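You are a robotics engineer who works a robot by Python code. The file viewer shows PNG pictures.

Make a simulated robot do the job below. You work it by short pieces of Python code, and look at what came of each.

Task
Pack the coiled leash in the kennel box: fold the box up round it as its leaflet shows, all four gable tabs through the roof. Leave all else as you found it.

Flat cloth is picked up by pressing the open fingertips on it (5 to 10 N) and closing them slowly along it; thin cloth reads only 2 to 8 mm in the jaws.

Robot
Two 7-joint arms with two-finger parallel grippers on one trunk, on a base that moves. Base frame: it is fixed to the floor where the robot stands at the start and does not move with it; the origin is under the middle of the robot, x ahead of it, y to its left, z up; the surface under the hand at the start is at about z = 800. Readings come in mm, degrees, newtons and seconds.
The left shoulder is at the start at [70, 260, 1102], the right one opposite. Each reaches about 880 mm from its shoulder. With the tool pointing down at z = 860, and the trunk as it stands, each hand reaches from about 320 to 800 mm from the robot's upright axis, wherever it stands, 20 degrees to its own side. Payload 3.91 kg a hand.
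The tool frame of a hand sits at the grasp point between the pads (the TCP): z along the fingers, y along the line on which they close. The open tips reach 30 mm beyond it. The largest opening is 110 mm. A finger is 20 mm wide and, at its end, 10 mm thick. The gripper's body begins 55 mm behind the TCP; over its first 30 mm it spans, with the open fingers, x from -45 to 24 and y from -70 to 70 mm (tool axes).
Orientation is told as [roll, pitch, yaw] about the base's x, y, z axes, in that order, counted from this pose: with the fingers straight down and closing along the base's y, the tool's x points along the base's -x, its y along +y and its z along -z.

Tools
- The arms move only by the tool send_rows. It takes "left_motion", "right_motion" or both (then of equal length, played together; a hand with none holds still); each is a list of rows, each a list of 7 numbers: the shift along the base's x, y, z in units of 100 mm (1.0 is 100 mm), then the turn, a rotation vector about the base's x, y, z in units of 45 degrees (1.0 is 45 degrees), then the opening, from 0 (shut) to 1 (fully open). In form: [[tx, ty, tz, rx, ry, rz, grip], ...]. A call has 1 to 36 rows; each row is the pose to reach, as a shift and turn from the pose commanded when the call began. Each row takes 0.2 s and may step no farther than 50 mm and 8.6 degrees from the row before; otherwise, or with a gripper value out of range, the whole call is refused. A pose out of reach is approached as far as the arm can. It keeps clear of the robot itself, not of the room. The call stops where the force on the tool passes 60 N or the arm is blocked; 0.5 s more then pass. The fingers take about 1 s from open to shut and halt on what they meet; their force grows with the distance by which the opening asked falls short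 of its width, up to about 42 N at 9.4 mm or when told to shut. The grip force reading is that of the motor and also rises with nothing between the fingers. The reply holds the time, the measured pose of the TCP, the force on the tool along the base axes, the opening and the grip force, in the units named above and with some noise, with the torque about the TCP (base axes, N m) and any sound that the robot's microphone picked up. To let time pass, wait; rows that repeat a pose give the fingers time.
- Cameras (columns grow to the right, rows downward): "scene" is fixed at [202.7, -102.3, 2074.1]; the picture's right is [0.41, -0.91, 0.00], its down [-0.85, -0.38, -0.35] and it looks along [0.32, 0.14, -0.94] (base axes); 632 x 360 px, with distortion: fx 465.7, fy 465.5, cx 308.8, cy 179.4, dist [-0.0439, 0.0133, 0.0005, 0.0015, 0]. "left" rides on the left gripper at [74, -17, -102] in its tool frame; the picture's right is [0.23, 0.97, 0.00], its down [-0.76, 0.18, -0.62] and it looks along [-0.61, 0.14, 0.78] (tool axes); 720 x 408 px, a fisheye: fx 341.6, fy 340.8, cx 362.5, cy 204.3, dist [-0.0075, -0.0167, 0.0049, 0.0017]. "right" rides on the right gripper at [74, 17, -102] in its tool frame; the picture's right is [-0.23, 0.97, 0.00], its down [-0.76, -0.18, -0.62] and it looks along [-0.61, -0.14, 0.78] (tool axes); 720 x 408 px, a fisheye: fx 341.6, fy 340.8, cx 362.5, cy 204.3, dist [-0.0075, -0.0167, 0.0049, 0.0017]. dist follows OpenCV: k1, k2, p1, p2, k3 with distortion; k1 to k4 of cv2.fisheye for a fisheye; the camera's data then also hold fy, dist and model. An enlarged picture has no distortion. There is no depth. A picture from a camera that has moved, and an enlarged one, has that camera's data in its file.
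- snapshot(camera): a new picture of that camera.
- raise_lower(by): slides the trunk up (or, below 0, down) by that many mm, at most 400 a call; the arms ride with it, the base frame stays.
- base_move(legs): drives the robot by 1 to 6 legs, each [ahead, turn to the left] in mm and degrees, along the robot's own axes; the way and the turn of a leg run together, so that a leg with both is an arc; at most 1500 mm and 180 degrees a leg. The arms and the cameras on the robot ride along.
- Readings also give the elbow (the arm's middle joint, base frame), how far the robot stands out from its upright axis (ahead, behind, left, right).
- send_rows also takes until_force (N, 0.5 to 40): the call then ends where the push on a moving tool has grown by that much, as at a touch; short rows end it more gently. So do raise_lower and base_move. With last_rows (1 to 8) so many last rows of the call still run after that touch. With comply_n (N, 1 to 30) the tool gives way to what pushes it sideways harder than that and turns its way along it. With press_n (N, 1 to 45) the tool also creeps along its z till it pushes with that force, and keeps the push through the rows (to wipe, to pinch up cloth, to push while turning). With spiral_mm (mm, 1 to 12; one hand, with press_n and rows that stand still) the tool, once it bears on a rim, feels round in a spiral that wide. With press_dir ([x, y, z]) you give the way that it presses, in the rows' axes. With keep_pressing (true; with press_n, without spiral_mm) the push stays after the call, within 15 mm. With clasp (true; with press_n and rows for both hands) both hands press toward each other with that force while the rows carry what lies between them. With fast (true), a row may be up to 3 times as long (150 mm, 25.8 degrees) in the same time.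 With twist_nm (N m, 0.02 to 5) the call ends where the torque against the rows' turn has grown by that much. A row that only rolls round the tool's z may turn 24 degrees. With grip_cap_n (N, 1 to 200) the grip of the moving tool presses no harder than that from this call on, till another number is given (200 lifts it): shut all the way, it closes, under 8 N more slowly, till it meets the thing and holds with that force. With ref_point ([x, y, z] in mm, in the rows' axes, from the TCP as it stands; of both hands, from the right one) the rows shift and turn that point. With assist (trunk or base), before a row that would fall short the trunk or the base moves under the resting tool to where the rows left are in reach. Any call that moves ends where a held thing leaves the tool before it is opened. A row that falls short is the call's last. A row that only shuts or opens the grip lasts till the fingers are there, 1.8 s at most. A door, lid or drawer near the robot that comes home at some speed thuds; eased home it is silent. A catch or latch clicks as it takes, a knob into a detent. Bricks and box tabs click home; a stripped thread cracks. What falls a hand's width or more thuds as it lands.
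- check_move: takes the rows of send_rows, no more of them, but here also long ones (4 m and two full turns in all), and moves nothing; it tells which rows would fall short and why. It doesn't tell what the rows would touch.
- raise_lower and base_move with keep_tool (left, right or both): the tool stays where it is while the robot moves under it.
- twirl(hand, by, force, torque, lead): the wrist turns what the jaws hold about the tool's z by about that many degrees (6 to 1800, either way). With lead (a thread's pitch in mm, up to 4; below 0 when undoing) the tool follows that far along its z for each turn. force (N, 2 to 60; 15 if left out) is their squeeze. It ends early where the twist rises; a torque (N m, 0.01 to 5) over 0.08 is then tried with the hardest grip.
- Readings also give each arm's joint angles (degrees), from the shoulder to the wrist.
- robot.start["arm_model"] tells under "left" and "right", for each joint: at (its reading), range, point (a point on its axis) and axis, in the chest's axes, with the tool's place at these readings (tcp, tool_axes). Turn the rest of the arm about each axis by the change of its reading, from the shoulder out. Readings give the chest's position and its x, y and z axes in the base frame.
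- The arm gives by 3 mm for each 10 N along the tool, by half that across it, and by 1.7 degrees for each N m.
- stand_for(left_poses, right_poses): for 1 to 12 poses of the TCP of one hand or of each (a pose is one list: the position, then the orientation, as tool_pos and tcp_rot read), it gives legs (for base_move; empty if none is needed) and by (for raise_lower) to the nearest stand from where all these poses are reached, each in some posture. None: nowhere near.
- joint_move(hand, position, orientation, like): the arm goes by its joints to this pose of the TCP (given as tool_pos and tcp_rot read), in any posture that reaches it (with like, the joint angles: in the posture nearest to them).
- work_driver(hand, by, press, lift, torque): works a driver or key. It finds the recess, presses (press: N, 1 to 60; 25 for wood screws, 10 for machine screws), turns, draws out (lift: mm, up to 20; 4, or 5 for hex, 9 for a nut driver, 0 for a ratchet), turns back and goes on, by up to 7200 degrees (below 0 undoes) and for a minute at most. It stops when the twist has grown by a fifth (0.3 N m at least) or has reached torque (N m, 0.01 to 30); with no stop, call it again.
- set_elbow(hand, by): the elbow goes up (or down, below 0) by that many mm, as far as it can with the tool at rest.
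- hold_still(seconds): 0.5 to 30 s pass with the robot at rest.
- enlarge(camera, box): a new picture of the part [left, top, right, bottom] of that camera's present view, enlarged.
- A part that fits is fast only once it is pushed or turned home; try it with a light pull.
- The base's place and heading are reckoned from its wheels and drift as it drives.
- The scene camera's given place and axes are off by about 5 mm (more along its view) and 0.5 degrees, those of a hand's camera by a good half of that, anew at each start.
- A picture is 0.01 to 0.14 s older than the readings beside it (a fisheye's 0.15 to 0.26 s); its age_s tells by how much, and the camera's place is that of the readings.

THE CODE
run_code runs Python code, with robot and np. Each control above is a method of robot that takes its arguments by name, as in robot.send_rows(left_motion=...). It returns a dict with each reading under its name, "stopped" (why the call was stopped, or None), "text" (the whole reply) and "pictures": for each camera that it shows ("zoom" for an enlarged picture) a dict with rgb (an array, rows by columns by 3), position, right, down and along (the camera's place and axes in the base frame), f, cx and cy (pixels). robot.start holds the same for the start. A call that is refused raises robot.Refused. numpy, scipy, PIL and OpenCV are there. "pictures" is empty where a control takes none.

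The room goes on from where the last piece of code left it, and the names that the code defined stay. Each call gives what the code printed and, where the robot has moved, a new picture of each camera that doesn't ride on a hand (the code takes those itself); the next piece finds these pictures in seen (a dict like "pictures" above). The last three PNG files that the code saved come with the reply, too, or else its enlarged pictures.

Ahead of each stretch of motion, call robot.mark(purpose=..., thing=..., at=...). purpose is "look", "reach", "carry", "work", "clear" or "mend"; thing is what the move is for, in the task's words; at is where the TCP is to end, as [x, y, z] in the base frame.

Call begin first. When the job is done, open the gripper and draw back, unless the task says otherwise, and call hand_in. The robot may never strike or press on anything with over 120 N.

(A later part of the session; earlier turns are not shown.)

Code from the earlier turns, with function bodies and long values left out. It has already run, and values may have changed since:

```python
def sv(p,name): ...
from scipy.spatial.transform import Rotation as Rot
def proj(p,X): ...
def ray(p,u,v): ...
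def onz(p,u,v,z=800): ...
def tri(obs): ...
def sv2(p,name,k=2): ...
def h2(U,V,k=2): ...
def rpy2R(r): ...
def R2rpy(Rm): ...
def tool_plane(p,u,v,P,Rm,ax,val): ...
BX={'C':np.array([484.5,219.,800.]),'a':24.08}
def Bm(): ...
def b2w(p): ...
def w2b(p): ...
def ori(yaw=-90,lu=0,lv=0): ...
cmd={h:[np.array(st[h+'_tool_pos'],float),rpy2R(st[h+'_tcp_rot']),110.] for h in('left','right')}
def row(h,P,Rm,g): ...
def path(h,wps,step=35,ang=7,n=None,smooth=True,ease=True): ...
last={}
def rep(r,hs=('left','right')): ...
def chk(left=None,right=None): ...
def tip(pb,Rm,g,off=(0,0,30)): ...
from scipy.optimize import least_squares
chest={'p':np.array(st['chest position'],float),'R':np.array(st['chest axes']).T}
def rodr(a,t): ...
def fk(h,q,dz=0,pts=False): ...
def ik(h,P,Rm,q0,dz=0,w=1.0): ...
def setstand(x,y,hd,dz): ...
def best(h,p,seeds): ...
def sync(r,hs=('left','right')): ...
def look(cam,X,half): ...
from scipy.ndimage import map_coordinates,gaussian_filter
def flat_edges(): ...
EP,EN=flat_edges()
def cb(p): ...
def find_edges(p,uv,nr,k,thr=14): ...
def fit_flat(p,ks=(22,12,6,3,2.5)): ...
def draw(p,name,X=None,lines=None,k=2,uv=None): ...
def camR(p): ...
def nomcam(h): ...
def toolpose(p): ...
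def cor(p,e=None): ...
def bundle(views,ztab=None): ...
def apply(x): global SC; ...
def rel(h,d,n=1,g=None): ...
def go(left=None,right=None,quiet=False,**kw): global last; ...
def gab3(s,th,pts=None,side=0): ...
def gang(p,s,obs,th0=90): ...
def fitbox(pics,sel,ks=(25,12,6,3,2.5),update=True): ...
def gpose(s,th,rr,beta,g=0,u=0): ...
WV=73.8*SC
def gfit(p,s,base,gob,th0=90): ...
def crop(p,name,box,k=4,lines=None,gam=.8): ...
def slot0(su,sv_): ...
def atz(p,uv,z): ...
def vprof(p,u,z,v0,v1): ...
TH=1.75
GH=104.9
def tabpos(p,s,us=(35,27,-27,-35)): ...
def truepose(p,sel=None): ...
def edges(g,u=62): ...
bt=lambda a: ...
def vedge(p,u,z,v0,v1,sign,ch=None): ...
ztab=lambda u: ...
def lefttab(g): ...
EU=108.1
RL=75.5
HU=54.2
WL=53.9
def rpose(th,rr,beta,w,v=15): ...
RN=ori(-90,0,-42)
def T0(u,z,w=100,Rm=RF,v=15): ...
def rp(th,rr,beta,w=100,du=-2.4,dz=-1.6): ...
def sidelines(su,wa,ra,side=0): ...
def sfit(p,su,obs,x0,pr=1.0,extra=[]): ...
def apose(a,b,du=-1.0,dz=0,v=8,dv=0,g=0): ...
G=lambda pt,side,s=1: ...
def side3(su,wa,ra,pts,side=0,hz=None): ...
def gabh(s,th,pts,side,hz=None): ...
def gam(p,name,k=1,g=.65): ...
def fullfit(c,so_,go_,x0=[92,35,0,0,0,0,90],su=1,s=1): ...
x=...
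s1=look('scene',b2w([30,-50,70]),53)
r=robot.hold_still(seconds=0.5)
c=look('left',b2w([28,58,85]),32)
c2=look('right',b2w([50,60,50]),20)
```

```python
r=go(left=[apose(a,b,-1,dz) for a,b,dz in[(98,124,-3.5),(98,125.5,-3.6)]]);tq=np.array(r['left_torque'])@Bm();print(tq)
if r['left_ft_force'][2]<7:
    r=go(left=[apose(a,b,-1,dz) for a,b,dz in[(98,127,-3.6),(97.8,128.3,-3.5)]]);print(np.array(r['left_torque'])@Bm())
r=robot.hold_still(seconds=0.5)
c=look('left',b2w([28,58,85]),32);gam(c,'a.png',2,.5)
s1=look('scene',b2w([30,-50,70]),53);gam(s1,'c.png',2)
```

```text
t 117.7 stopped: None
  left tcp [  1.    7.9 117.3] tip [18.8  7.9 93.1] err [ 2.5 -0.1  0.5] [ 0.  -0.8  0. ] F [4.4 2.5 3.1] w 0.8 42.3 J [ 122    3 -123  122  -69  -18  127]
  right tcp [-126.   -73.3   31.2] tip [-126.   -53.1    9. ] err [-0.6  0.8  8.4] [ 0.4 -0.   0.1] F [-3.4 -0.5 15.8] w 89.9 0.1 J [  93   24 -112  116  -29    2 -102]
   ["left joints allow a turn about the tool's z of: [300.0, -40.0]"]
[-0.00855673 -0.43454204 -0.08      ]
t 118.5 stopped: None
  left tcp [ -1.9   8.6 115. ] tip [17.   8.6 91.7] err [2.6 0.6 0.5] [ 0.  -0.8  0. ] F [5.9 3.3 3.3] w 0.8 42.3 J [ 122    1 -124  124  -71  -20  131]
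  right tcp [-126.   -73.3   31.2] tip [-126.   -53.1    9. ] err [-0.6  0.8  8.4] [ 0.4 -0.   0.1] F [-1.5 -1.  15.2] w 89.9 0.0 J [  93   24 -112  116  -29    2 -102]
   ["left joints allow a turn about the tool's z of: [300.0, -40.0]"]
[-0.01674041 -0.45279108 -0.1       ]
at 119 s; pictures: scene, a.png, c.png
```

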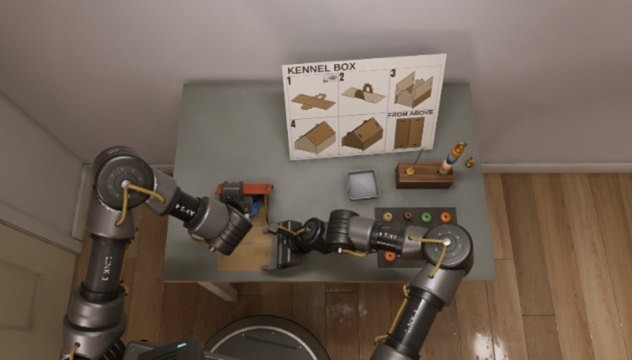

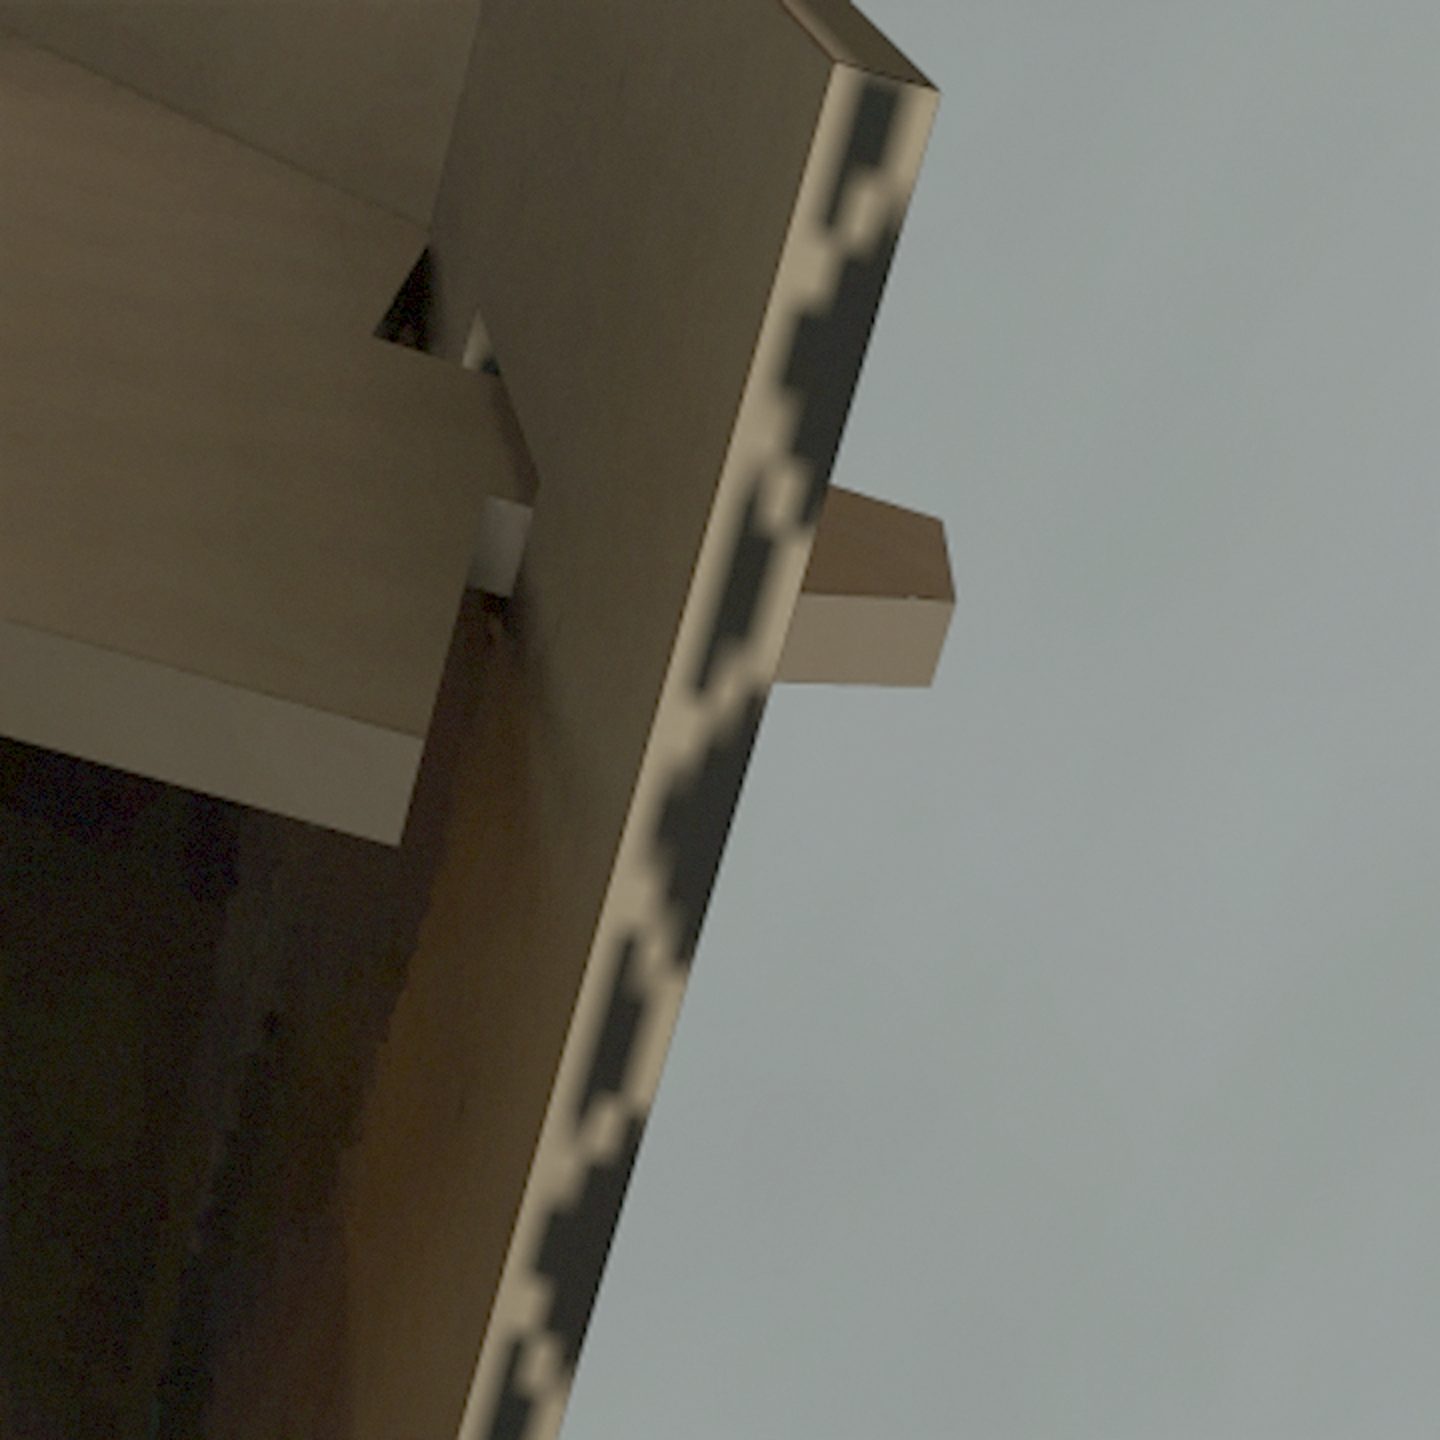

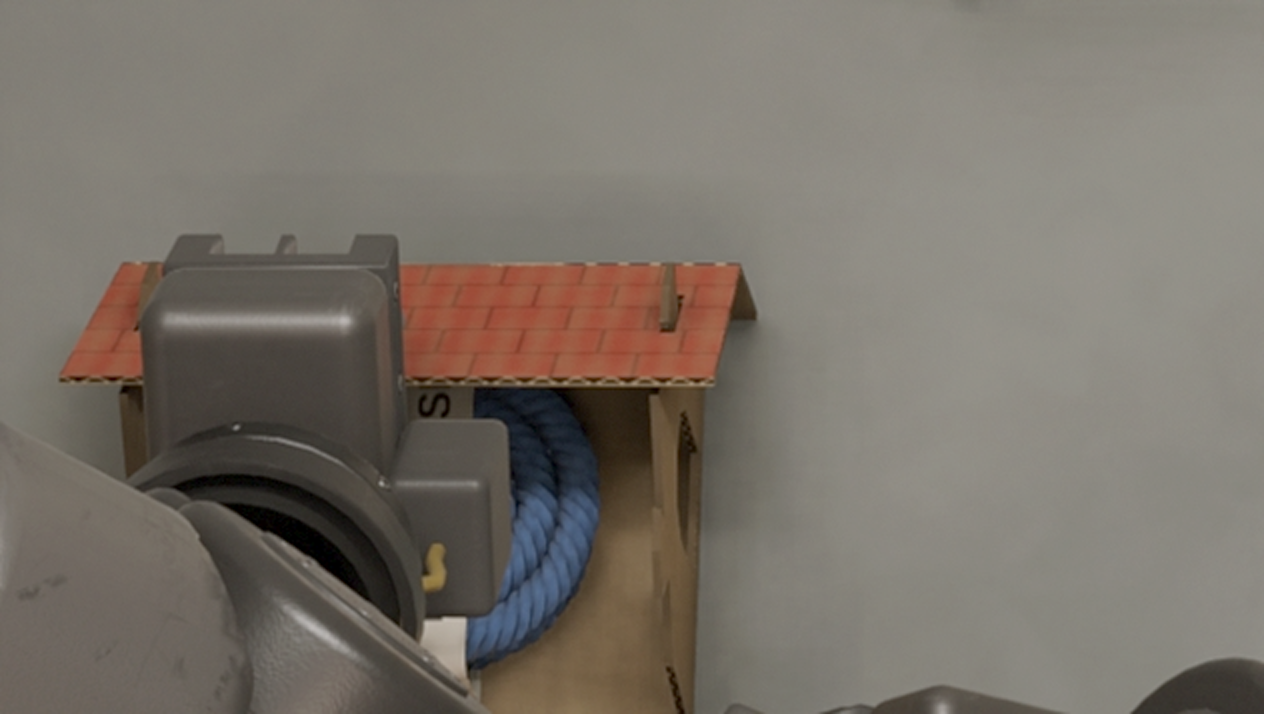

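```python
r=go(left=[apose(a,b,-1,dz) for a,b,dz in[(95.6,129.5,-2.6),(93.6,131.3,-2.3),(91.8,132.9,-2.2),(90.8,133.8,-2.2)]]);print(np.array(r['left_torque'])@Bm())
r=go(left=rel('left',[0,0,0],1,14))
r=robot.hold_still(seconds=0.5)
c=look('left',b2w([28,58,85]),32);gam(c,'a.png',1,.5)
s1=look('scene',b2w([30,0,70]),53);gam(s1,'c.png',2)
```

```text
t 120.0 stopped: None
  left tcp [ -3.6   8.4 112.1] tip [17.   8.3 90.3] err [0.1 0.4 0.9] [ 0.   0.4 -0.1] F [-1.3  2.2  4.7] w 0.8 42.3 J [ 121   -2 -126  126  -74  -25  137]
  right tcp [-126.1  -73.4   31.2] tip [-126.   -53.2    9. ] err [-0.7  0.8  8.4] [ 0.4 -0.   0.1] F [ 0.2  0.9 15.1] w 89.9 0.1 J [  93   24 -112  116  -29    2 -102]
   ["left joints allow a turn about the tool's z of: [310.0, -30.0]"]
[-0.04590649  0.23977613 -0.13      ]
t 120.9 stopped: None
  left tcp [ -4.5   9.5 111.1] tip [16.3  9.5 89.5] err [-0.8  1.5 -0.1] [-0.  -0.2 -0.2] F [-0.3  0.3  0.7] w 13.7 0.1 J [ 121   -3 -126  126  -74  -26  138]
  right tcp [-126.1  -73.4   31.2] tip [-126.   -53.2    9. ] err [-0.7  0.8  8.4] [ 0.4 -0.   0.1] F [-1.9 -0.3 16.6] w 89.9 0.1 J [  93   24 -112  116  -29    2 -102]
   ["left joints allow a turn about the tool's z of: [310.0, -30.0]"]
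at 121 s; pictures: scene, a.png, c.png
```

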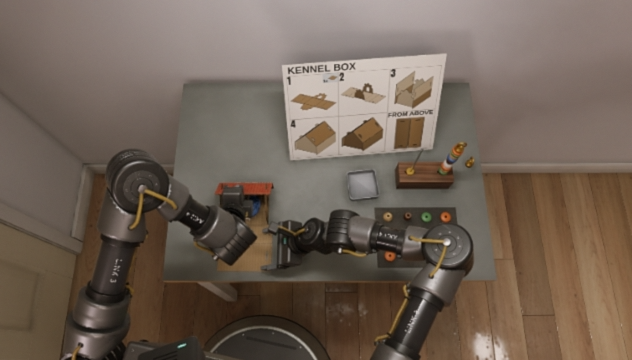

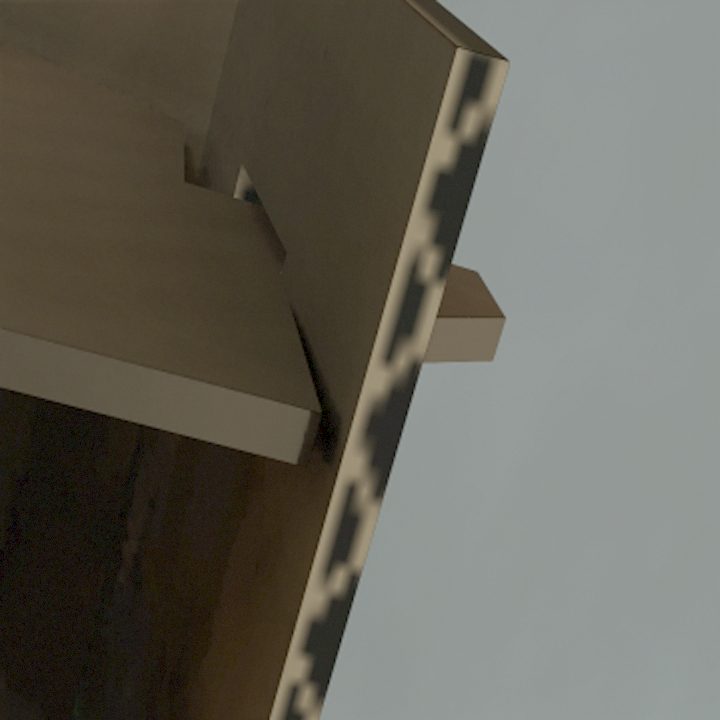

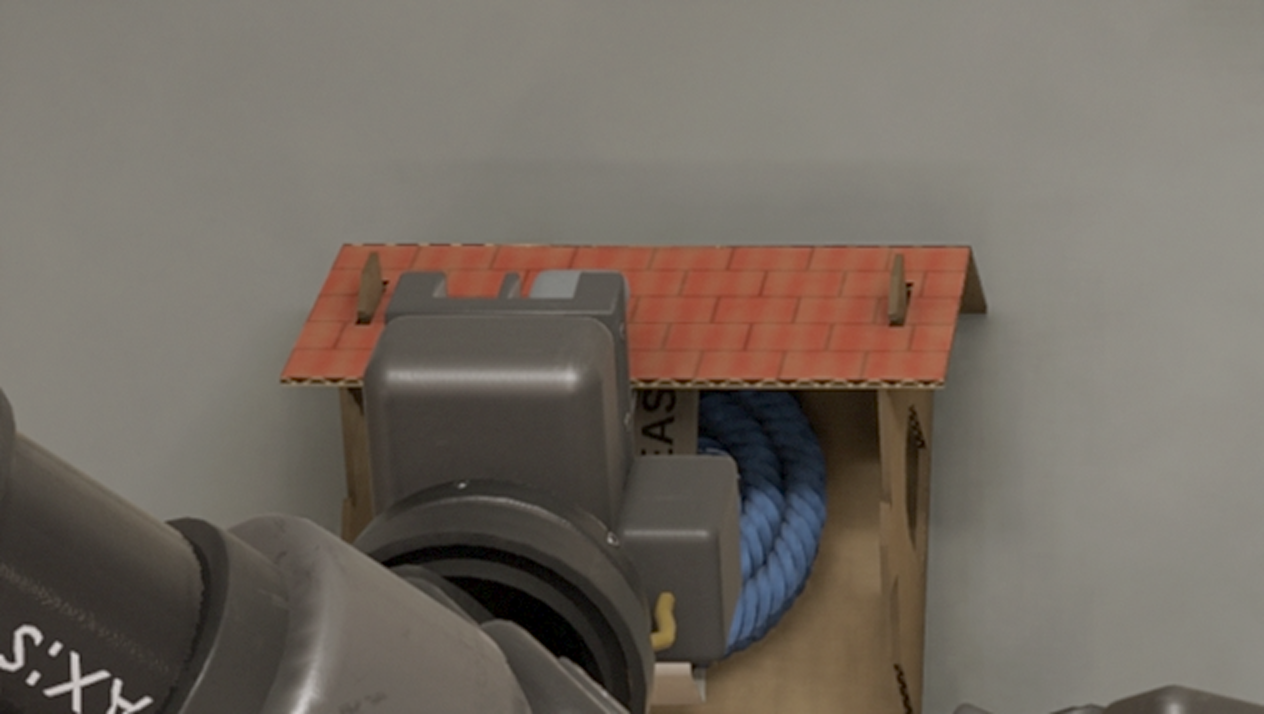

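```python
s3=look('scene',b2w([-150,20,0]),53);sv2(s3,'a.png')
fitbox([s3],(np.abs(EP[:,1])<76)&(EP[:,0]<0),update=False)
for v in(-20,20,60,100):
    us=np.arange(-230,-195,.1);uv=proj(cor(s3),b2w(np.c_[us,np.full_like(us,v),0*us]));val=map_coordinates(cb(s3),[uv[:,1],uv[:,0]],order=1,mode='nearest');print(v,us[np.gradient(val).argmin()])
q=np.array([107,-5,-109,110,-60,8,10.])
for n,p in [('edge',tip([-228,-30,-8],ori(180,0,0),20)),('edge2',tip([-228,-45,-8],ori(180,0,0),20)),('45',tip([-205,-30,48],ori(180,-8,0),20)),('90',tip([-152,-30,55],ori(180,-15,0),20)),('130',tip([-110,-30,45],ori(180,-15,0),20)),('eave',tip([-152,-30,0],ori(180,0,0),20)),('w45',tip([-135,-30,35],ori(180,-15,0),20)),('w95',tip([-92,-30,42],ori(180,-20,0),20))]:
    q,e,m=ik('right',p[0],p[1],q);print(n,q.round(),round(e,1),round(m))
chk(right=[tip([-158,-54,40],RN,90),tip([-200,-45,40],ori(-135,0,-15),20),tip([-228,-30,30],ori(180,0,0),20),tip([-228,-30,-8],ori(180,0,0),20)])
q=np.array(last['left_joint angles'])
for n,p in [('hold',tip([-15,35,100],ori(-90,12,30),0)),('hold2',tip([-15,35,100],ori(-90,25,25),0))]:
    q,e,m=ik('left',p[0],p[1],q);print(n,q.round(),round(e,1),round(m))
```

```text
box shift [-0.19 -0.25 -0.02] 46 46
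-20 -210.7000000000011
20 -210.90000000000109
60 -210.90000000000109
100 -211.20000000000107
edge [ 107.  -13. -109.  122.  -63.    2.   31.] 0.0 10
edge2 [ 107.  -11. -110.  124.  -62.    2.   31.] 0.0 12
45 [ 118.  -13. -106.  125.  -62.    3.   36.] 0.0 10
90 [ 119.  -13. -108.  121.  -63.   -1.   30.] 0.0 10
130 [ 116.  -11. -111.  112.  -62.   -0.   21.] 0.0 12
eave [ 108.  -10. -112.  108.  -61.    9.   16.] 0.0 13
w45 [ 115.  -12. -110.  117.  -63.   -3.   26.] 0.0 11
w95 [ 115.  -12. -112.  112.  -64.   -6.   22.] 0.0 11
right hand would fall short: row 3, 4 (row 3: the arm would meet the other arm; short by 31.0 mm and 40.0 degrees; the last pose is in reach with the trunk moved by 100.0 mm; with assist the robot looks for a place from which the rows are in reach)
hold [ 109.   39. -110.  106.  -48.   28.   88.] 0.0 36
hold2 [ 109.   31. -115.   93.  -52.   46.   84.] 0.0 32
at 121 s; pictures: scene, a.png
```

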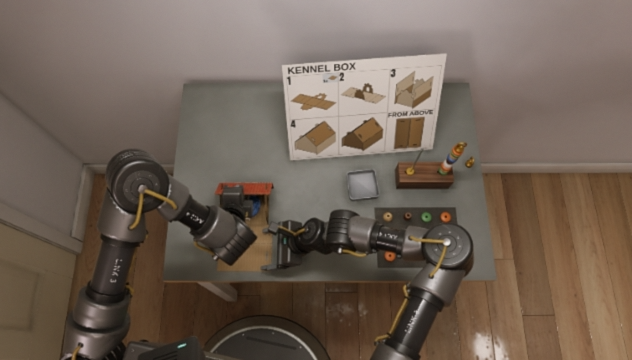

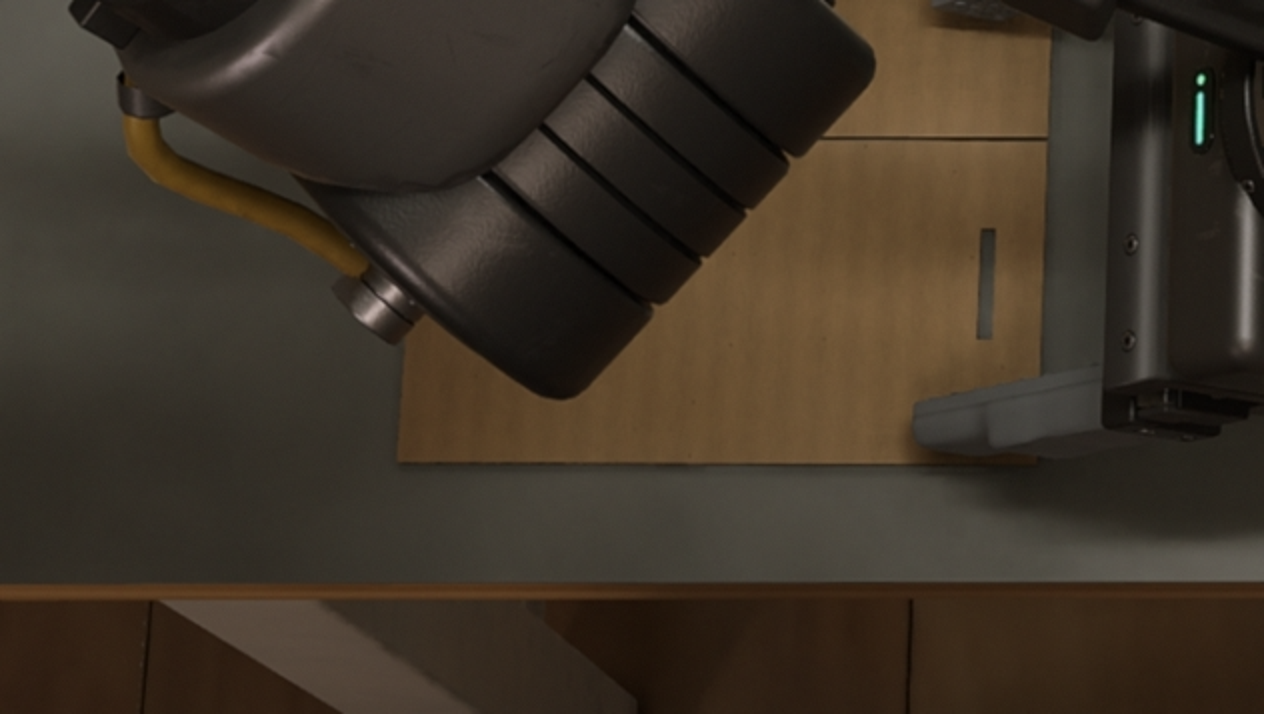

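```python
RLH=ori(-90,14,30)
def lhold(u,v,dz,du=0): return tip([u+du,v,109.0-0.97*u+dz],RLH,0,off=(10,-8.5,29))
robot.mark(purpose='clear',thing='far roof of the kennel box',at=list(lhold(10,35,18,-38)[0]))
Ra=cmd['left'][1];Pa=cmd['left'][0]
pl_=path('left',[(Pa-Ra[:,2]*20,Ra,14),(Pa-Ra[:,2]*36,Ra,14),tip([-12,22,134],ori(-90,-18,12),6),lhold(10,35,18,-38)],n=14,step=18)
pr_=[tuple(cmd['right'])]*5
P0=cmd['right'][0]
pr_+=[(P0+Bm()@[d,0,z],cmd['right'][1],90) for d,z in[(0,2.5),(-1,4.5),(-6,4.5),(-13,4.5),(-21,4.5),(-29,4.5),(-35,4.5),(-39,4.5),(-40,4.5)]]
chk(left=pl_,right=pr_)
r=go(left=pl_,right=pr_)
BX['C']=b2w([-38,0,0])
s3=look('scene',b2w([-120,10,0]),53);s1=look('scene',b2w([0,0,50]),53);sv2(s3,'a.png');sv2(s1,'b.png')
fitbox([s3],(np.abs(EP[:,1])<76)&(EP[:,0]<0)&(EP[:,0]>-184),update=False)
draw(cor(s3),'a.png',lines=sidelines(-1,0,0,1))
```

```text
every row is in reach
t 125.5 stopped: None
  left tcp [-13.1  40.1 144.2] tip [-20.1  25.4 119. ] err [-0.7 -0.  -0.4] [0.4 0.1 0.1] F [ 0.4 -0.3  0.4] w 0.1 28.5 J [ 115   36 -117  106  -42   32   93]
  right tcp [-163.5  -73.2   30.6] tip [-163.   -53.1    8.3] err [1.9 1.  3.3] [ 0.1 -0.7 -0.2] F [1.9 0.3 4.2] w 90.5 1.1 J [  92   25 -112  124  -29   -5 -100]
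   ["left joints allow a turn about the tool's z of: [270.0, -80.0]", "right joints allow a turn about the tool's z of: [270.0, -70.0]"]
Traceback (most recent call last):
  File "code82", line 13, in <module>
    fitbox([s3],(np.abs(EP[:,1])<76)&(EP[:,0]<0)&(EP[:,0]>-184),update=False)
    ~~~~~~^^^^^^^^^^^^^^^^^^^^^^^^^^^^^^^^^^^^^^^^^^^^^^^^^^^^^^^^^^^^^^^^^^^
  File "code33", line 13, in fitbox
    s=least_squares(lambda x:np.concatenate([((proj(p,T(P,x))-q)*nr).sum(1) for p,P,q,nr in O if len(P)]),x,loss='cauchy',f_scale=k/5);x=s.x
  File "code33", line 13, in <lambda>
    s=least_squares(lambda x:np.concatenate([((proj(p,T(P,x))-q)*nr).sum(1) for p,P,q,nr in O if len(P)]),x,loss='cauchy',f_scale=k/5);x=s.x
                             ~~~~~~~~~~~~~~^^^^^^^^^^^^^^^^^^^^^^^^^^^^^^^^^^^^^^^^^^^^^^^^^^^^^^^^^^^^^^
ValueError: need at least one array to concatenate
at 126 s; pictures: scene, a.png, b.png
```

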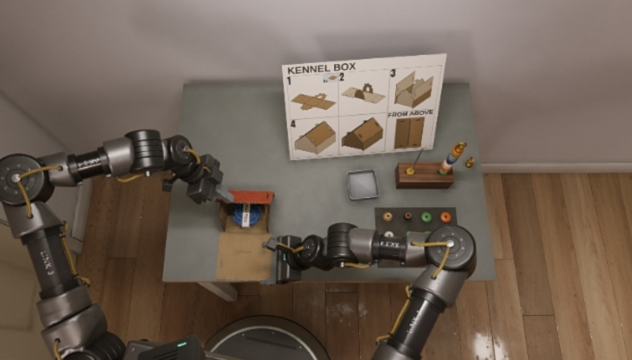

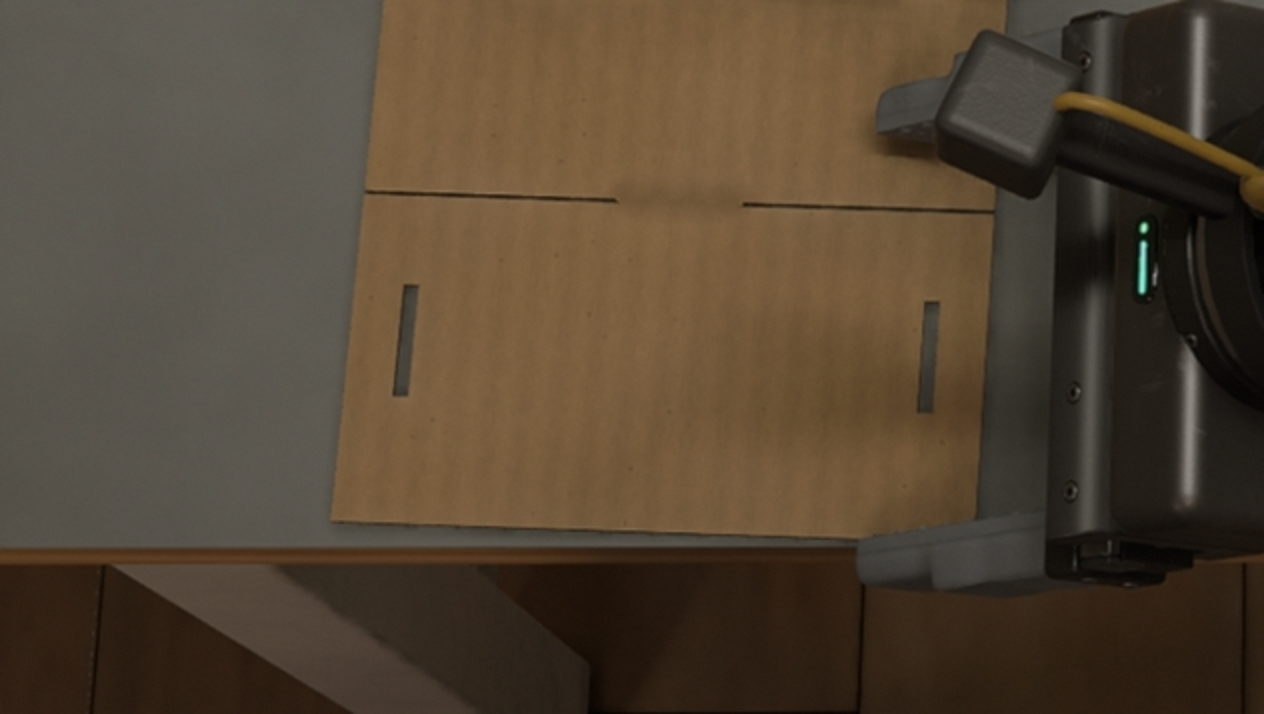

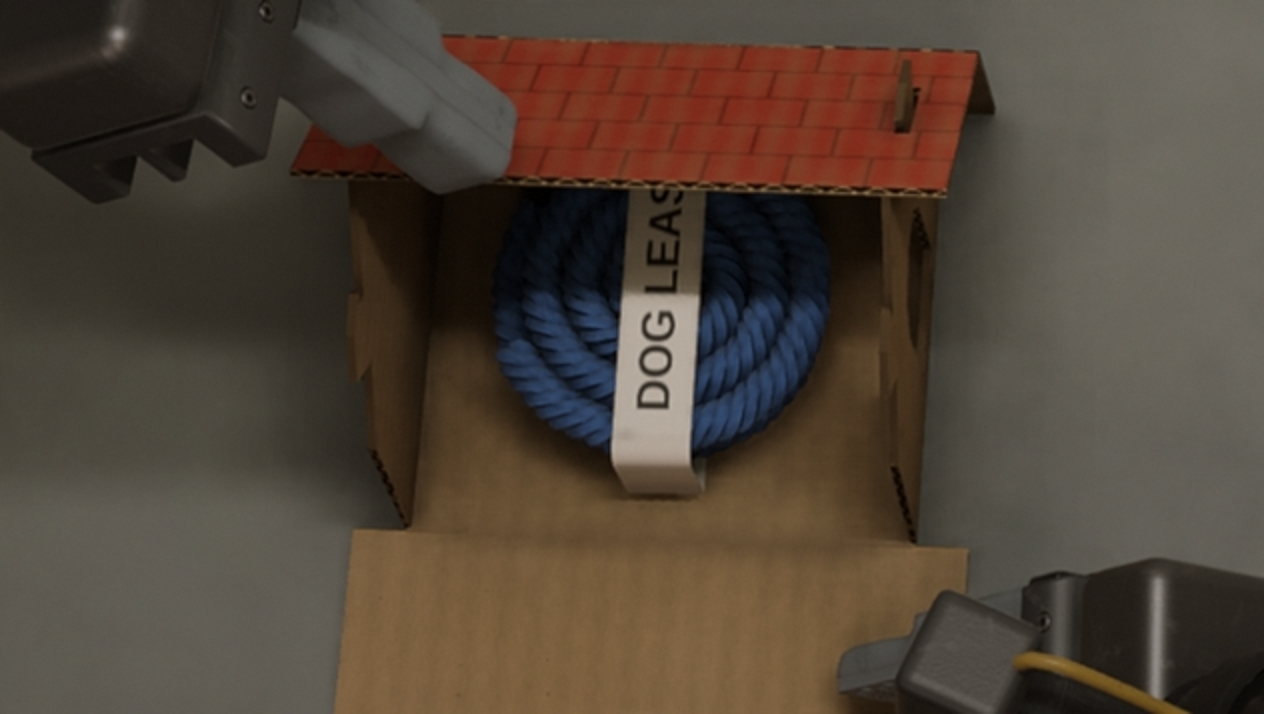

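```python
def refit(p,obs):
    so=least_squares(lambda x:(proj(cor(p),b2w(Rot.from_euler('z',x[2],degrees=True).apply([o[0] for o in obs])+[x[0],x[1],0]))-np.array([o[1] for o in obs])).ravel(),[0,0,0])
    x=so.x;print('refit',x.round(2),so.fun.round(1));BX['C']=b2w([x[0],x[1],0]);BX['a']+=x[2]
TB={'C':b2w([38,0,0]),'R':Bm()}
refit(s3,[((-183.6,WV,TH),h2(332,520)),((-108.1,WV,TH),h2(366,191)),((-108.1,-WV,TH),h2(995,211))])
robot.mark(purpose='mend',thing='kennel box blank',at=list(cmd['right'][0]+TB['R']@[-18,0,0]))
P0,R0_,_=cmd['right'];off=np.array([-10,45,30.]);H0=P0+R0_@off
ps=[]
for d,z,pt in[(-2,0,0),(-5.5,0,0),(-8,-0.3,2),(-11,-0.5,4),(-15,-0.5,4),(-18,-0.5,4),(-19,-0.5,4)]:
    Rm=Rot.from_rotvec(TB['R']@[0,-np.radians(pt),0]).as_matrix()@R0_;ps.append((H0+TB['R']@[d,0,z]-Rm@off,Rm,90))
chk(right=ps)
r=go(right=ps)
s3=look('scene',b2w([-130,10,0]),53);sv2(s3,'a.png')
```

```text
refit [14.44 -3.14 -1.62] [ 0.   0.  -0.2 -0.1  0.2  0. ]
every row is in reach
t 127.2 stopped: None
  left tcp [  9.2  43.3 144.1] tip [  2.7  28.4 118.9] err [-0.7 -0.3 -0.5] [0.4 0.1 0.1] F [-0.4  1.   0.5] w 0.1 28.8 J [ 115   36 -117  106  -42   32   93]
  right tcp [-159.7  -76.    25.8] tip [-158.3  -56.     3.5] err [ 1.  -0.5  2.2] [-0.1 -0.9 -0. ] F [ 2.4 -0.4  5.8] w 90.2 2.0 J [  91   26 -112  130  -29  -14 -101]
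   ["right joints allow a turn about the tool's z of: [270.0, -70.0]"]
at 127 s; pictures: scene, a.png
```

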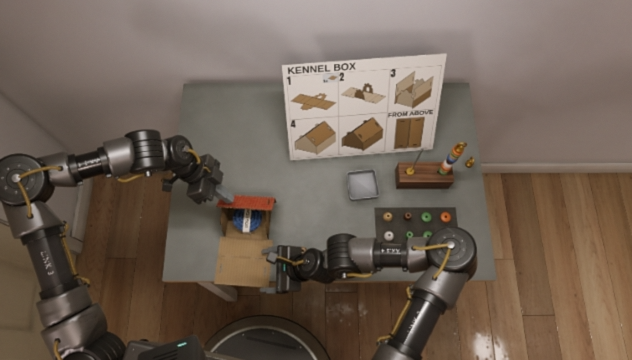

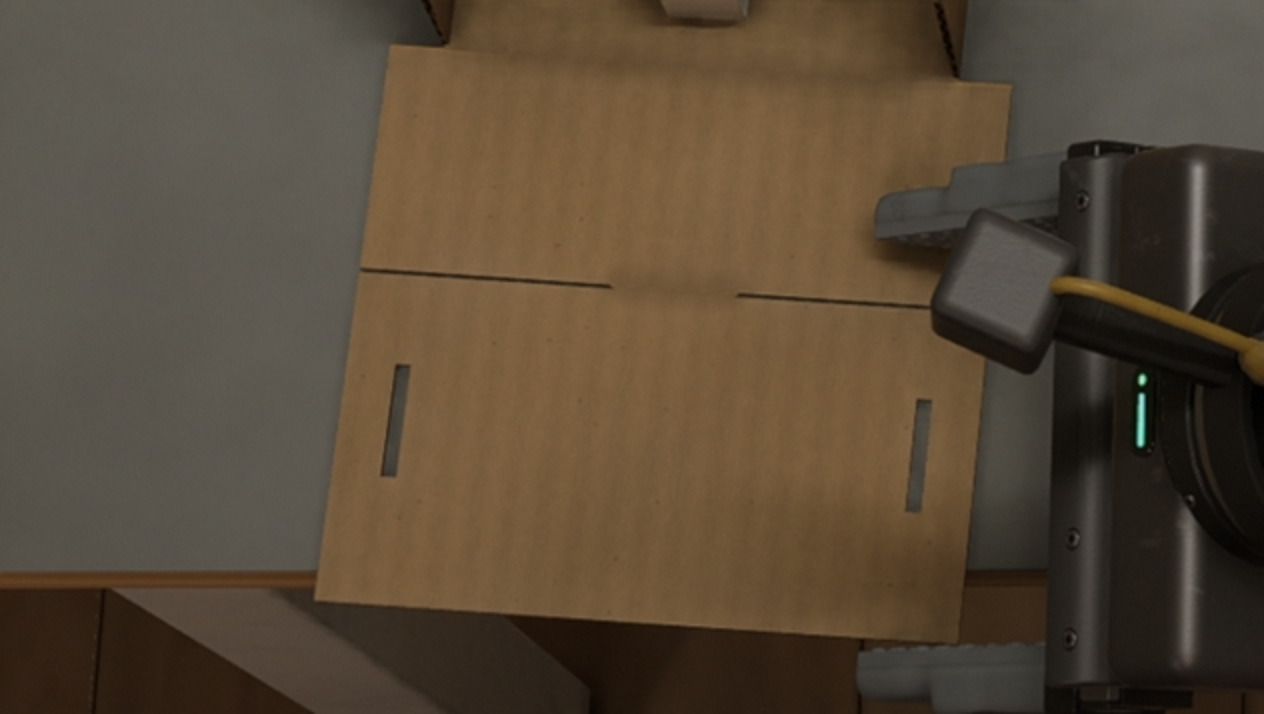

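```python
refit(s3,[((-183.6,WV,TH),h2(315,600)),((-108.1,WV,TH),h2(361,269)),((-54.5,-WV,TH),h2(1011,85)),((-54.5,WV,TH),h2(390,44)),((-183.6,-WV,TH),h2(958,642))])
RLH=ori(-8,22,25)
def lhold(u,v,dz): return tip([u,v,109.0-0.97*u+dz],RLH,64,off=(10,-32,30))
print(ik('left',*lhold(12,25,0)[:2],np.array(last['left_joint angles'])+[0,0,0,0,0,0,60]))
P,Rm,_=lhold(12,25,0)
print([w2b(P+Rm@o).round() for o in([10,-32,30],[-10,-32,30],[10,-42,30],[10,32,30],[-10,32,30],[74,-17,-102])])
def npose(u,z,beta,w=20,v=-20): return tip([u,v,z],ori(180,-beta,0),w,off=(10,0,30))
robot.mark(purpose='reach',thing='far roof of the kennel box, to hold it down',at=list(P))
pl_=path('left',[lhold(14,25,14)],n=15)+[lhold(12,25,6),lhold(12,25,2)]
nrm=np.array([.697,0,.717])
for p_ in pl_[::2]:
    cs=[w2b(p_[0]+p_[1]@[sx*10,sy*(p_[2]/2+t),30]) for sx in(1,-1) for sy in(1,-1) for t in(0,10)]
    print(round(p_[2]),min([c_[2]-(109-.97*abs(c_[0])) for c_ in cs if c_[1]<76]).round(1),[c_.round() for c_ in cs if 52<c_[1]<68][:2])
chk(left=pl_)
```

```text
refit [-15.32  -3.51  -1.92] [-0.1  0.3 -0.7  0.3  0.3 -0.9  0.2 -0.6  0.3  0.9]
(array([ 102.57841163,   32.71228794, -105.36681783,   93.11026835,  -62.74786103,   39.14274219,  157.48772404]), np.float64(0.0042566170819079265), np.float64(14.512275963327284))
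[array([12., 25., 97.]), array([31., 21., 91.]), array([ 12.,  16., 102.]), array([15., 82., 68.]), array([34., 78., 62.]), array([  1., 106., 220.])]
3 12.4 []
10 8.6 []
19 7.9 [array([32., 54., 99.])]
29 6.7 [array([25., 57., 97.]), array([32., 62., 92.])]
40 6.3 [array([25., 64., 91.]), array([41., 52., 92.])]
49 -0.4 [array([41., 62., 84.])]
57 6.6 []
64 14.0 []
64 2.0 []
every row is in reach
at 127 s; pictures: scene
```

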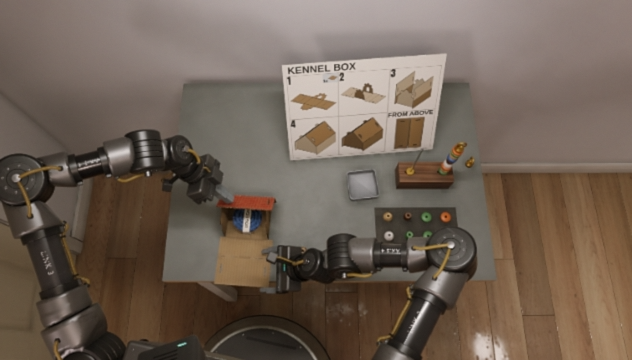

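```python
pl_=path('left',[lhold(14,25,42),lhold(12,25,8)],n=17)+[lhold(12,25,3),lhold(12,25,0),lhold(12,25,-2.5)]
for p_ in pl_[1::2]:
    cs=[w2b(p_[0]+p_[1]@[sx*10,sy*(p_[2]/2+t),30]) for sx in(1,-1) for sy in(1,-1) for t in(0,10)]
    print(round(p_[2]),min([c_[2]-(109-.97*abs(c_[0])) for c_ in cs if c_[1]<76]).round(1),[c_.round() for c_ in cs if 52<c_[1]<68][:2])
pr_=path('right',[tip([-168,-54,30],ori(-95,-4,-38),85),npose(-194,22,10),npose(-193,-9,10)],n=20)
print([round(min(w2b(p_[0]+p_[1]@[sx*10,sy*(p_[2]/2+10),30])[2] for sx in(1,-1) for sy in(1,-1))) for p_ in pr_])
chk(left=pl_,right=pr_)
```

```text
6 15.0 []
14 16.3 [array([ 34.,  53., 109.])]
23 18.8 [array([ 28.,  57., 111.]), array([ 36.,  61., 107.])]
32 22.8 [array([ 29.,  63., 110.]), array([ 50.,  55., 108.])]
42 26.7 [array([ 45.,  58., 108.]), array([ 50.,  65., 103.])]
51 22.8 [array([ 43.,  67., 105.])]
59 31.5 []
64 32.4 []
64 3.0 []
64 -2.5 []
[6, 20, 24, 23, 22, 21, 20, 19, 19, 18, 18, 18, 18, 18, 18, 19, 19, 19, 10, -12]
every row is in reach
at 127 s; pictures: scene
```

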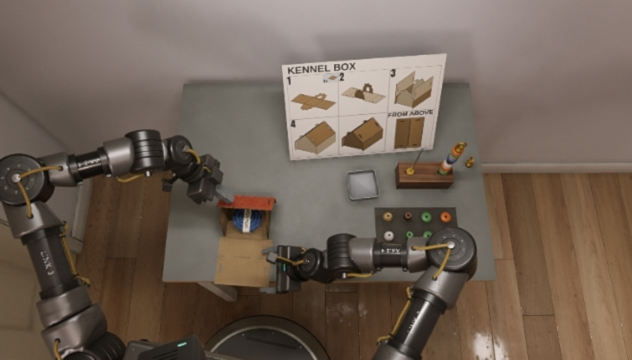

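```python
pl_=path('left',[lhold(14,25,42),lhold(12.5,25,22)],n=15)+[lhold(12,25,d) for d in(10,4,1,-1.5,-3.5)]
pr_=path('right',[tip([-168,-54,30],ori(-95,-4,-38),85),npose(-194,22,10)],n=17)+[npose(-194,z,10) for z in(9,-3,-9)]
chk(left=pl_,right=pr_)
r=go(left=pl_,right=pr_)
s3=look('scene',b2w([-60,10,30]),70);draw(cor(s3),'a.png',lines=sidelines(-1,0,0,1)+sidelines(1,91,45,-1))
c=look('right',b2w([-150,-20,0]),150);draw(cor(c),'b.png',lines=sidelines(-1,0,0,1),k=1)
c=look('left',b2w([0,30,90]),150);gam(c,'c.png')
```

```text
right hand would fall short: row 8, 9, 10, 11, 12, 13 (row 8: the arm would meet the robot's body; short by 4.0 mm and 3.0 degrees; another posture of the arm reaches the last pose; with assist the robot looks for a place from which the rows are in reach)
t 129.8 stopped: None
  left tcp [ 34.4  62.6 144.2] tip [ 26.1  49.8 118.3] err [ 0.7 -1.1 43. ] [-11.3 -19.2 -28. ] F [0.4 0.3 0. ] w 36.0 0.1 J [ 113   34 -114   99  -52   40  131]
  right tcp [-198.4  -57.8   52.7] tip [-192.   -45.1   26.3] err [ 10.6 -37.8  33.9] [ 12.7 -14.4  53. ] F [-0.7 -0.6  0.5] w 58.4 0.1 J [ 131  -18 -143  144   -1  -36  -27]
   ["right hand out of reach, approached as far as the arm can: row 8 (row 8: the arm would meet the robot's body; short by 3.0 mm and 3.0 degrees)", "left joints allow a turn about the tool's z of: [310.0, -40.0]", "right joints allow a turn about the tool's z of: [190.0, -140.0]"]
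at 130 s; pictures: scene, a.png, b.png, c.png
```

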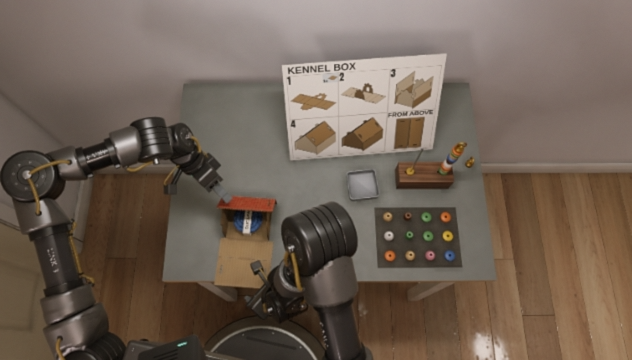

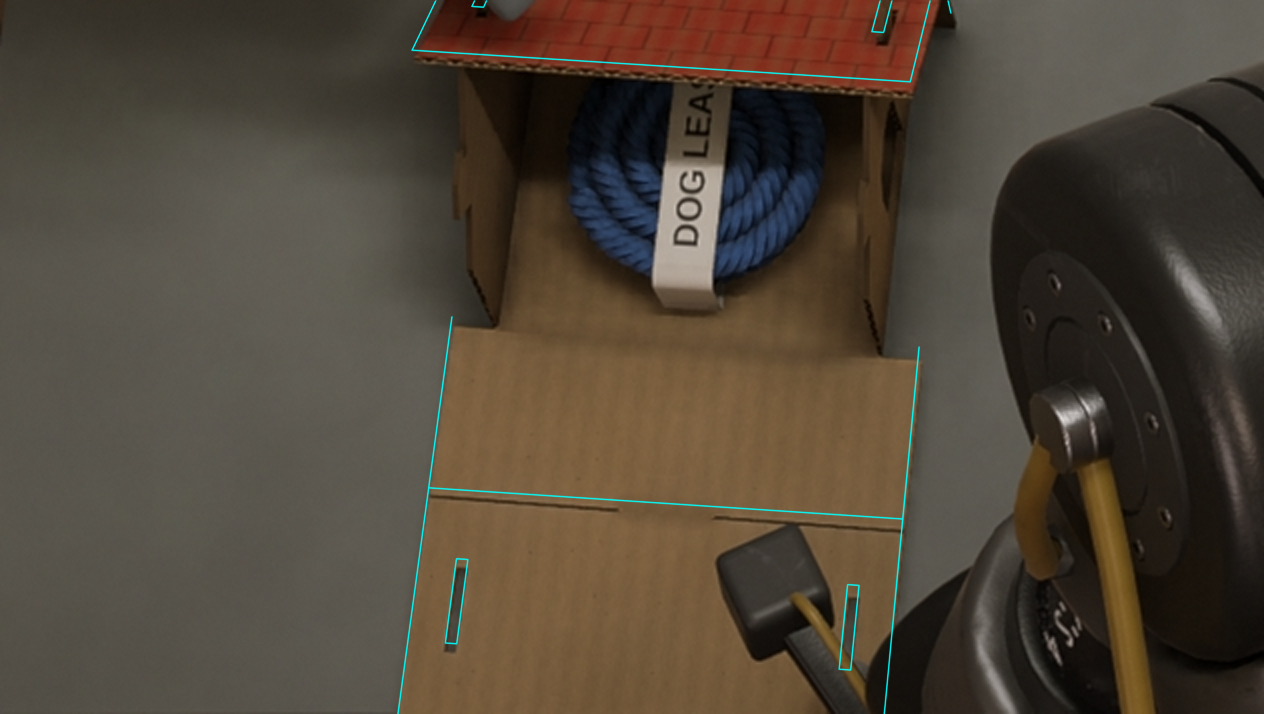

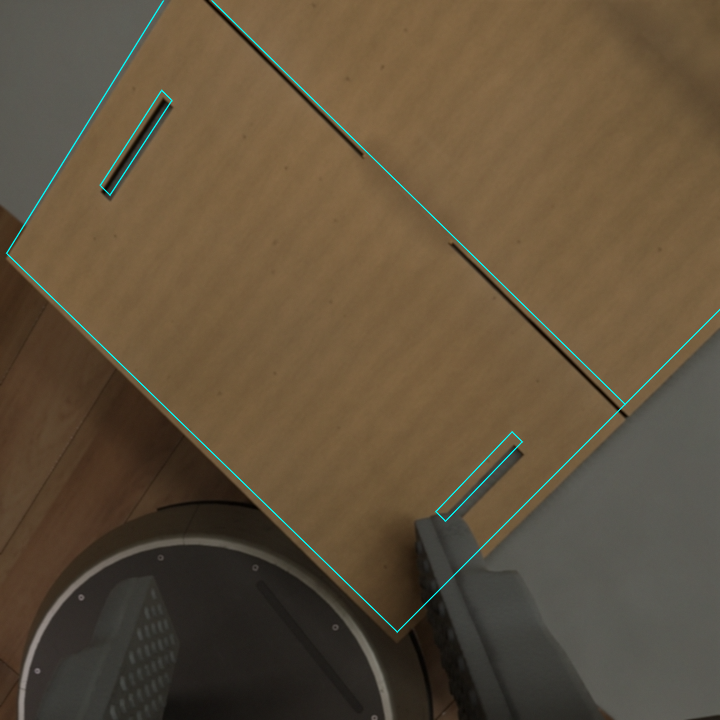

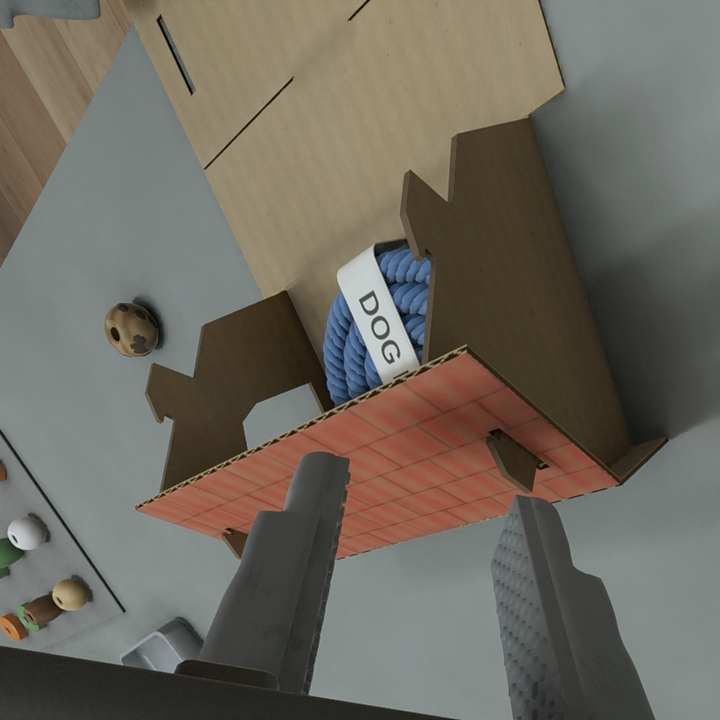

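```python
cmd['left']=list(pl_[7]);sync(last,('right',));cmd['right'][2]=58.4
refit(s3,[((-108.1,WV,TH),h2(430,496)),((-108.1,-WV,TH),h2(901,531)),((-54.5,WV,TH),h2(453,326)),((-54.5,-WV,TH),h2(918,360))])
rep(last);print(w2b(last['right_elbow']),w2b(chest['p']))
def rn(th,rr,beta,dz=0,**k):
    t=np.radians(th);return npose(-(EU+rr*np.cos(t)+TH/2*np.sin(t)),dz+TH/2+rr*np.sin(t)-TH/2*np.cos(t),beta,**k)
def wn(th,rr,beta,dz=0,**k):
    t=np.radians(th);return npose(-(HU+rr*np.cos(t)+TH/2*np.sin(t)),dz+TH/2+rr*np.sin(t)-TH/2*np.cos(t),beta,**k)
seq=[npose(-190,20,2),npose(-189,-9,2),rn(25,74,4,-10),rn(50,73,8,-10),rn(75,64,14),rn(100,64,15),rn(132,64,15),rn(90,60,5),npose(-109,0,-1),wn(30,52,4),wn(60,48,14),wn(97,45,15)]
chk(right=seq)
q=np.array(last['right_joint angles'])
for p in seq:
    q,e,m=ik('right',p[0],p[1],q);print(q.round(),round(e,1),round(m))
```

```text
refit [-3.35 -1.14 -0.45] [-1.   0.2  0.5  0.1 -0.3 -0.2  0.8 -0.2]
t 129.8 stopped: None
  left tcp [ 37.3  64.  144.2] tip [ 29.   51.2 118.3] err [ 0.   1.  -0.6] [ 0.4 -0.  -0.1] F [0.4 0.3 0. ] w 36.0 0.1 J [ 113   34 -114   99  -52   40  131]
  right tcp [-194.6  -58.2   52.7] tip [-188.3  -45.5   26.3] err [0. 0. 0.] [0. 0. 0.] F [-0.7 -0.6  0.5] w 58.4 0.1 J [ 131  -18 -143  144   -1  -36  -27]
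   ["right hand out of reach, approached as far as the arm can: row 8 (row 8: the arm would meet the robot's body; short by 3.0 mm and 3.0 degrees)", "left joints allow a turn about the tool's z of: [310.0, -40.0]", "right joints allow a turn about the tool's z of: [190.0, -140.0]"]
[-158.4252017  -197.68958815  513.89587473] [-490.95913573  -26.68314758  302.49587473]
right hand would fall short: row 1, 2, 3, 4, 5, 6, 7, 8, 9, 10, 11, 12 (row 1: the arm would meet the robot's body; short by 38.0 mm and 59.0 degrees; another posture of the arm reaches the last pose; with assist the robot looks for a place from which the rows are in reach)
[ 111.  -16. -104.  125.  -64.    4.   42.] 0.0 7
[ 105.  -17. -107.  123.  -66.   -0.   41.] 0.0 6
[ 111.  -16. -105.  124.  -64.    3.   41.] 0.0 7
[ 116.  -16. -104.  124.  -64.    4.   41.] 0.0 7
[ 120.  -16. -105.  123.  -64.    1.   40.] 0.0 7
[ 119.  -15. -107.  119.  -64.    1.   35.] 0.0 8
[ 116.  -14. -110.  113.  -64.    0.   28.] 0.0 9
[ 118.  -12. -107.  114.  -61.   11.   28.] 0.0 11
[ 107.  -12. -110.  108.  -62.   10.   22.] 0.0 11
[ 112.  -12. -109.  111.  -62.    8.   25.] 0.0 11
[ 115.  -14. -109.  114.  -64.   -0.   29.] 0.0 9
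[ 115.  -13. -111.  110.  -64.    1.   24.] 0.0 10
at 130 s; pictures: scene
```

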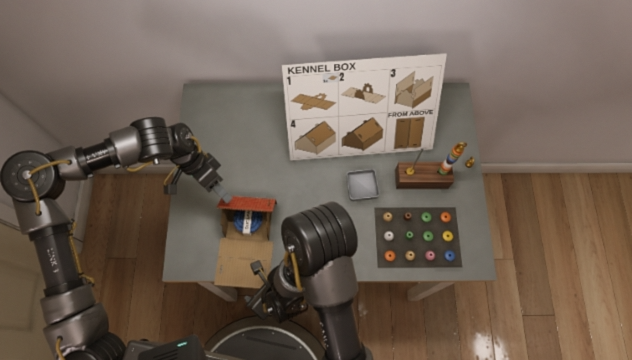

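```python
Pn,Rn,_=cmd['right'];print((Rn[:,2]@Bm()).round(2))
for nm,pre_ in [('fwd40',[(Pn+Bm()@[40,0,10],Rn,50)]),('fwd+upright',[tip([-160,-45,35],ori(-135,0,-12),45)]),('upright',[tip([-188,-45,30],ori(-127,0,-8),45)]),('fwd+upright2',[tip([-150,-45,35],ori(-127,0,-20),45),npose(-160,30,0)]),('right',[(Pn+Bm()@[20,-50,10],Rn,50),npose(-170,30,0,v=-50)])]:
    print(nm,end=': ');chk(right=pre_+seq)
```

```text
[ 0.21  0.42 -0.88]
fwd40: every row is in reach
fwd+upright: right hand would fall short: row 1 (row 1: the arm would meet the robot's body; short by 36.0 mm and 21.0 degrees; another posture of the arm reaches the last pose; with assist the robot looks for a place from which the rows are in reach)
upright: right hand would fall short: row 1 (row 1: the arm would meet the robot's body; short by 13.0 mm and 21.0 degrees; another posture of the arm reaches the last pose; with assist the robot looks for a place from which the rows are in reach)
fwd+upright2: every row is in reach
right: right hand would fall short: row 1, 2 (row 1: joint 4 at its end (1 is at the shoulder); short by 54.0 mm and 0.0 degrees; another posture of the arm reaches the last pose; with assist the robot looks for a place from which the rows are in reach)
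at 130 s; pictures: scene
```

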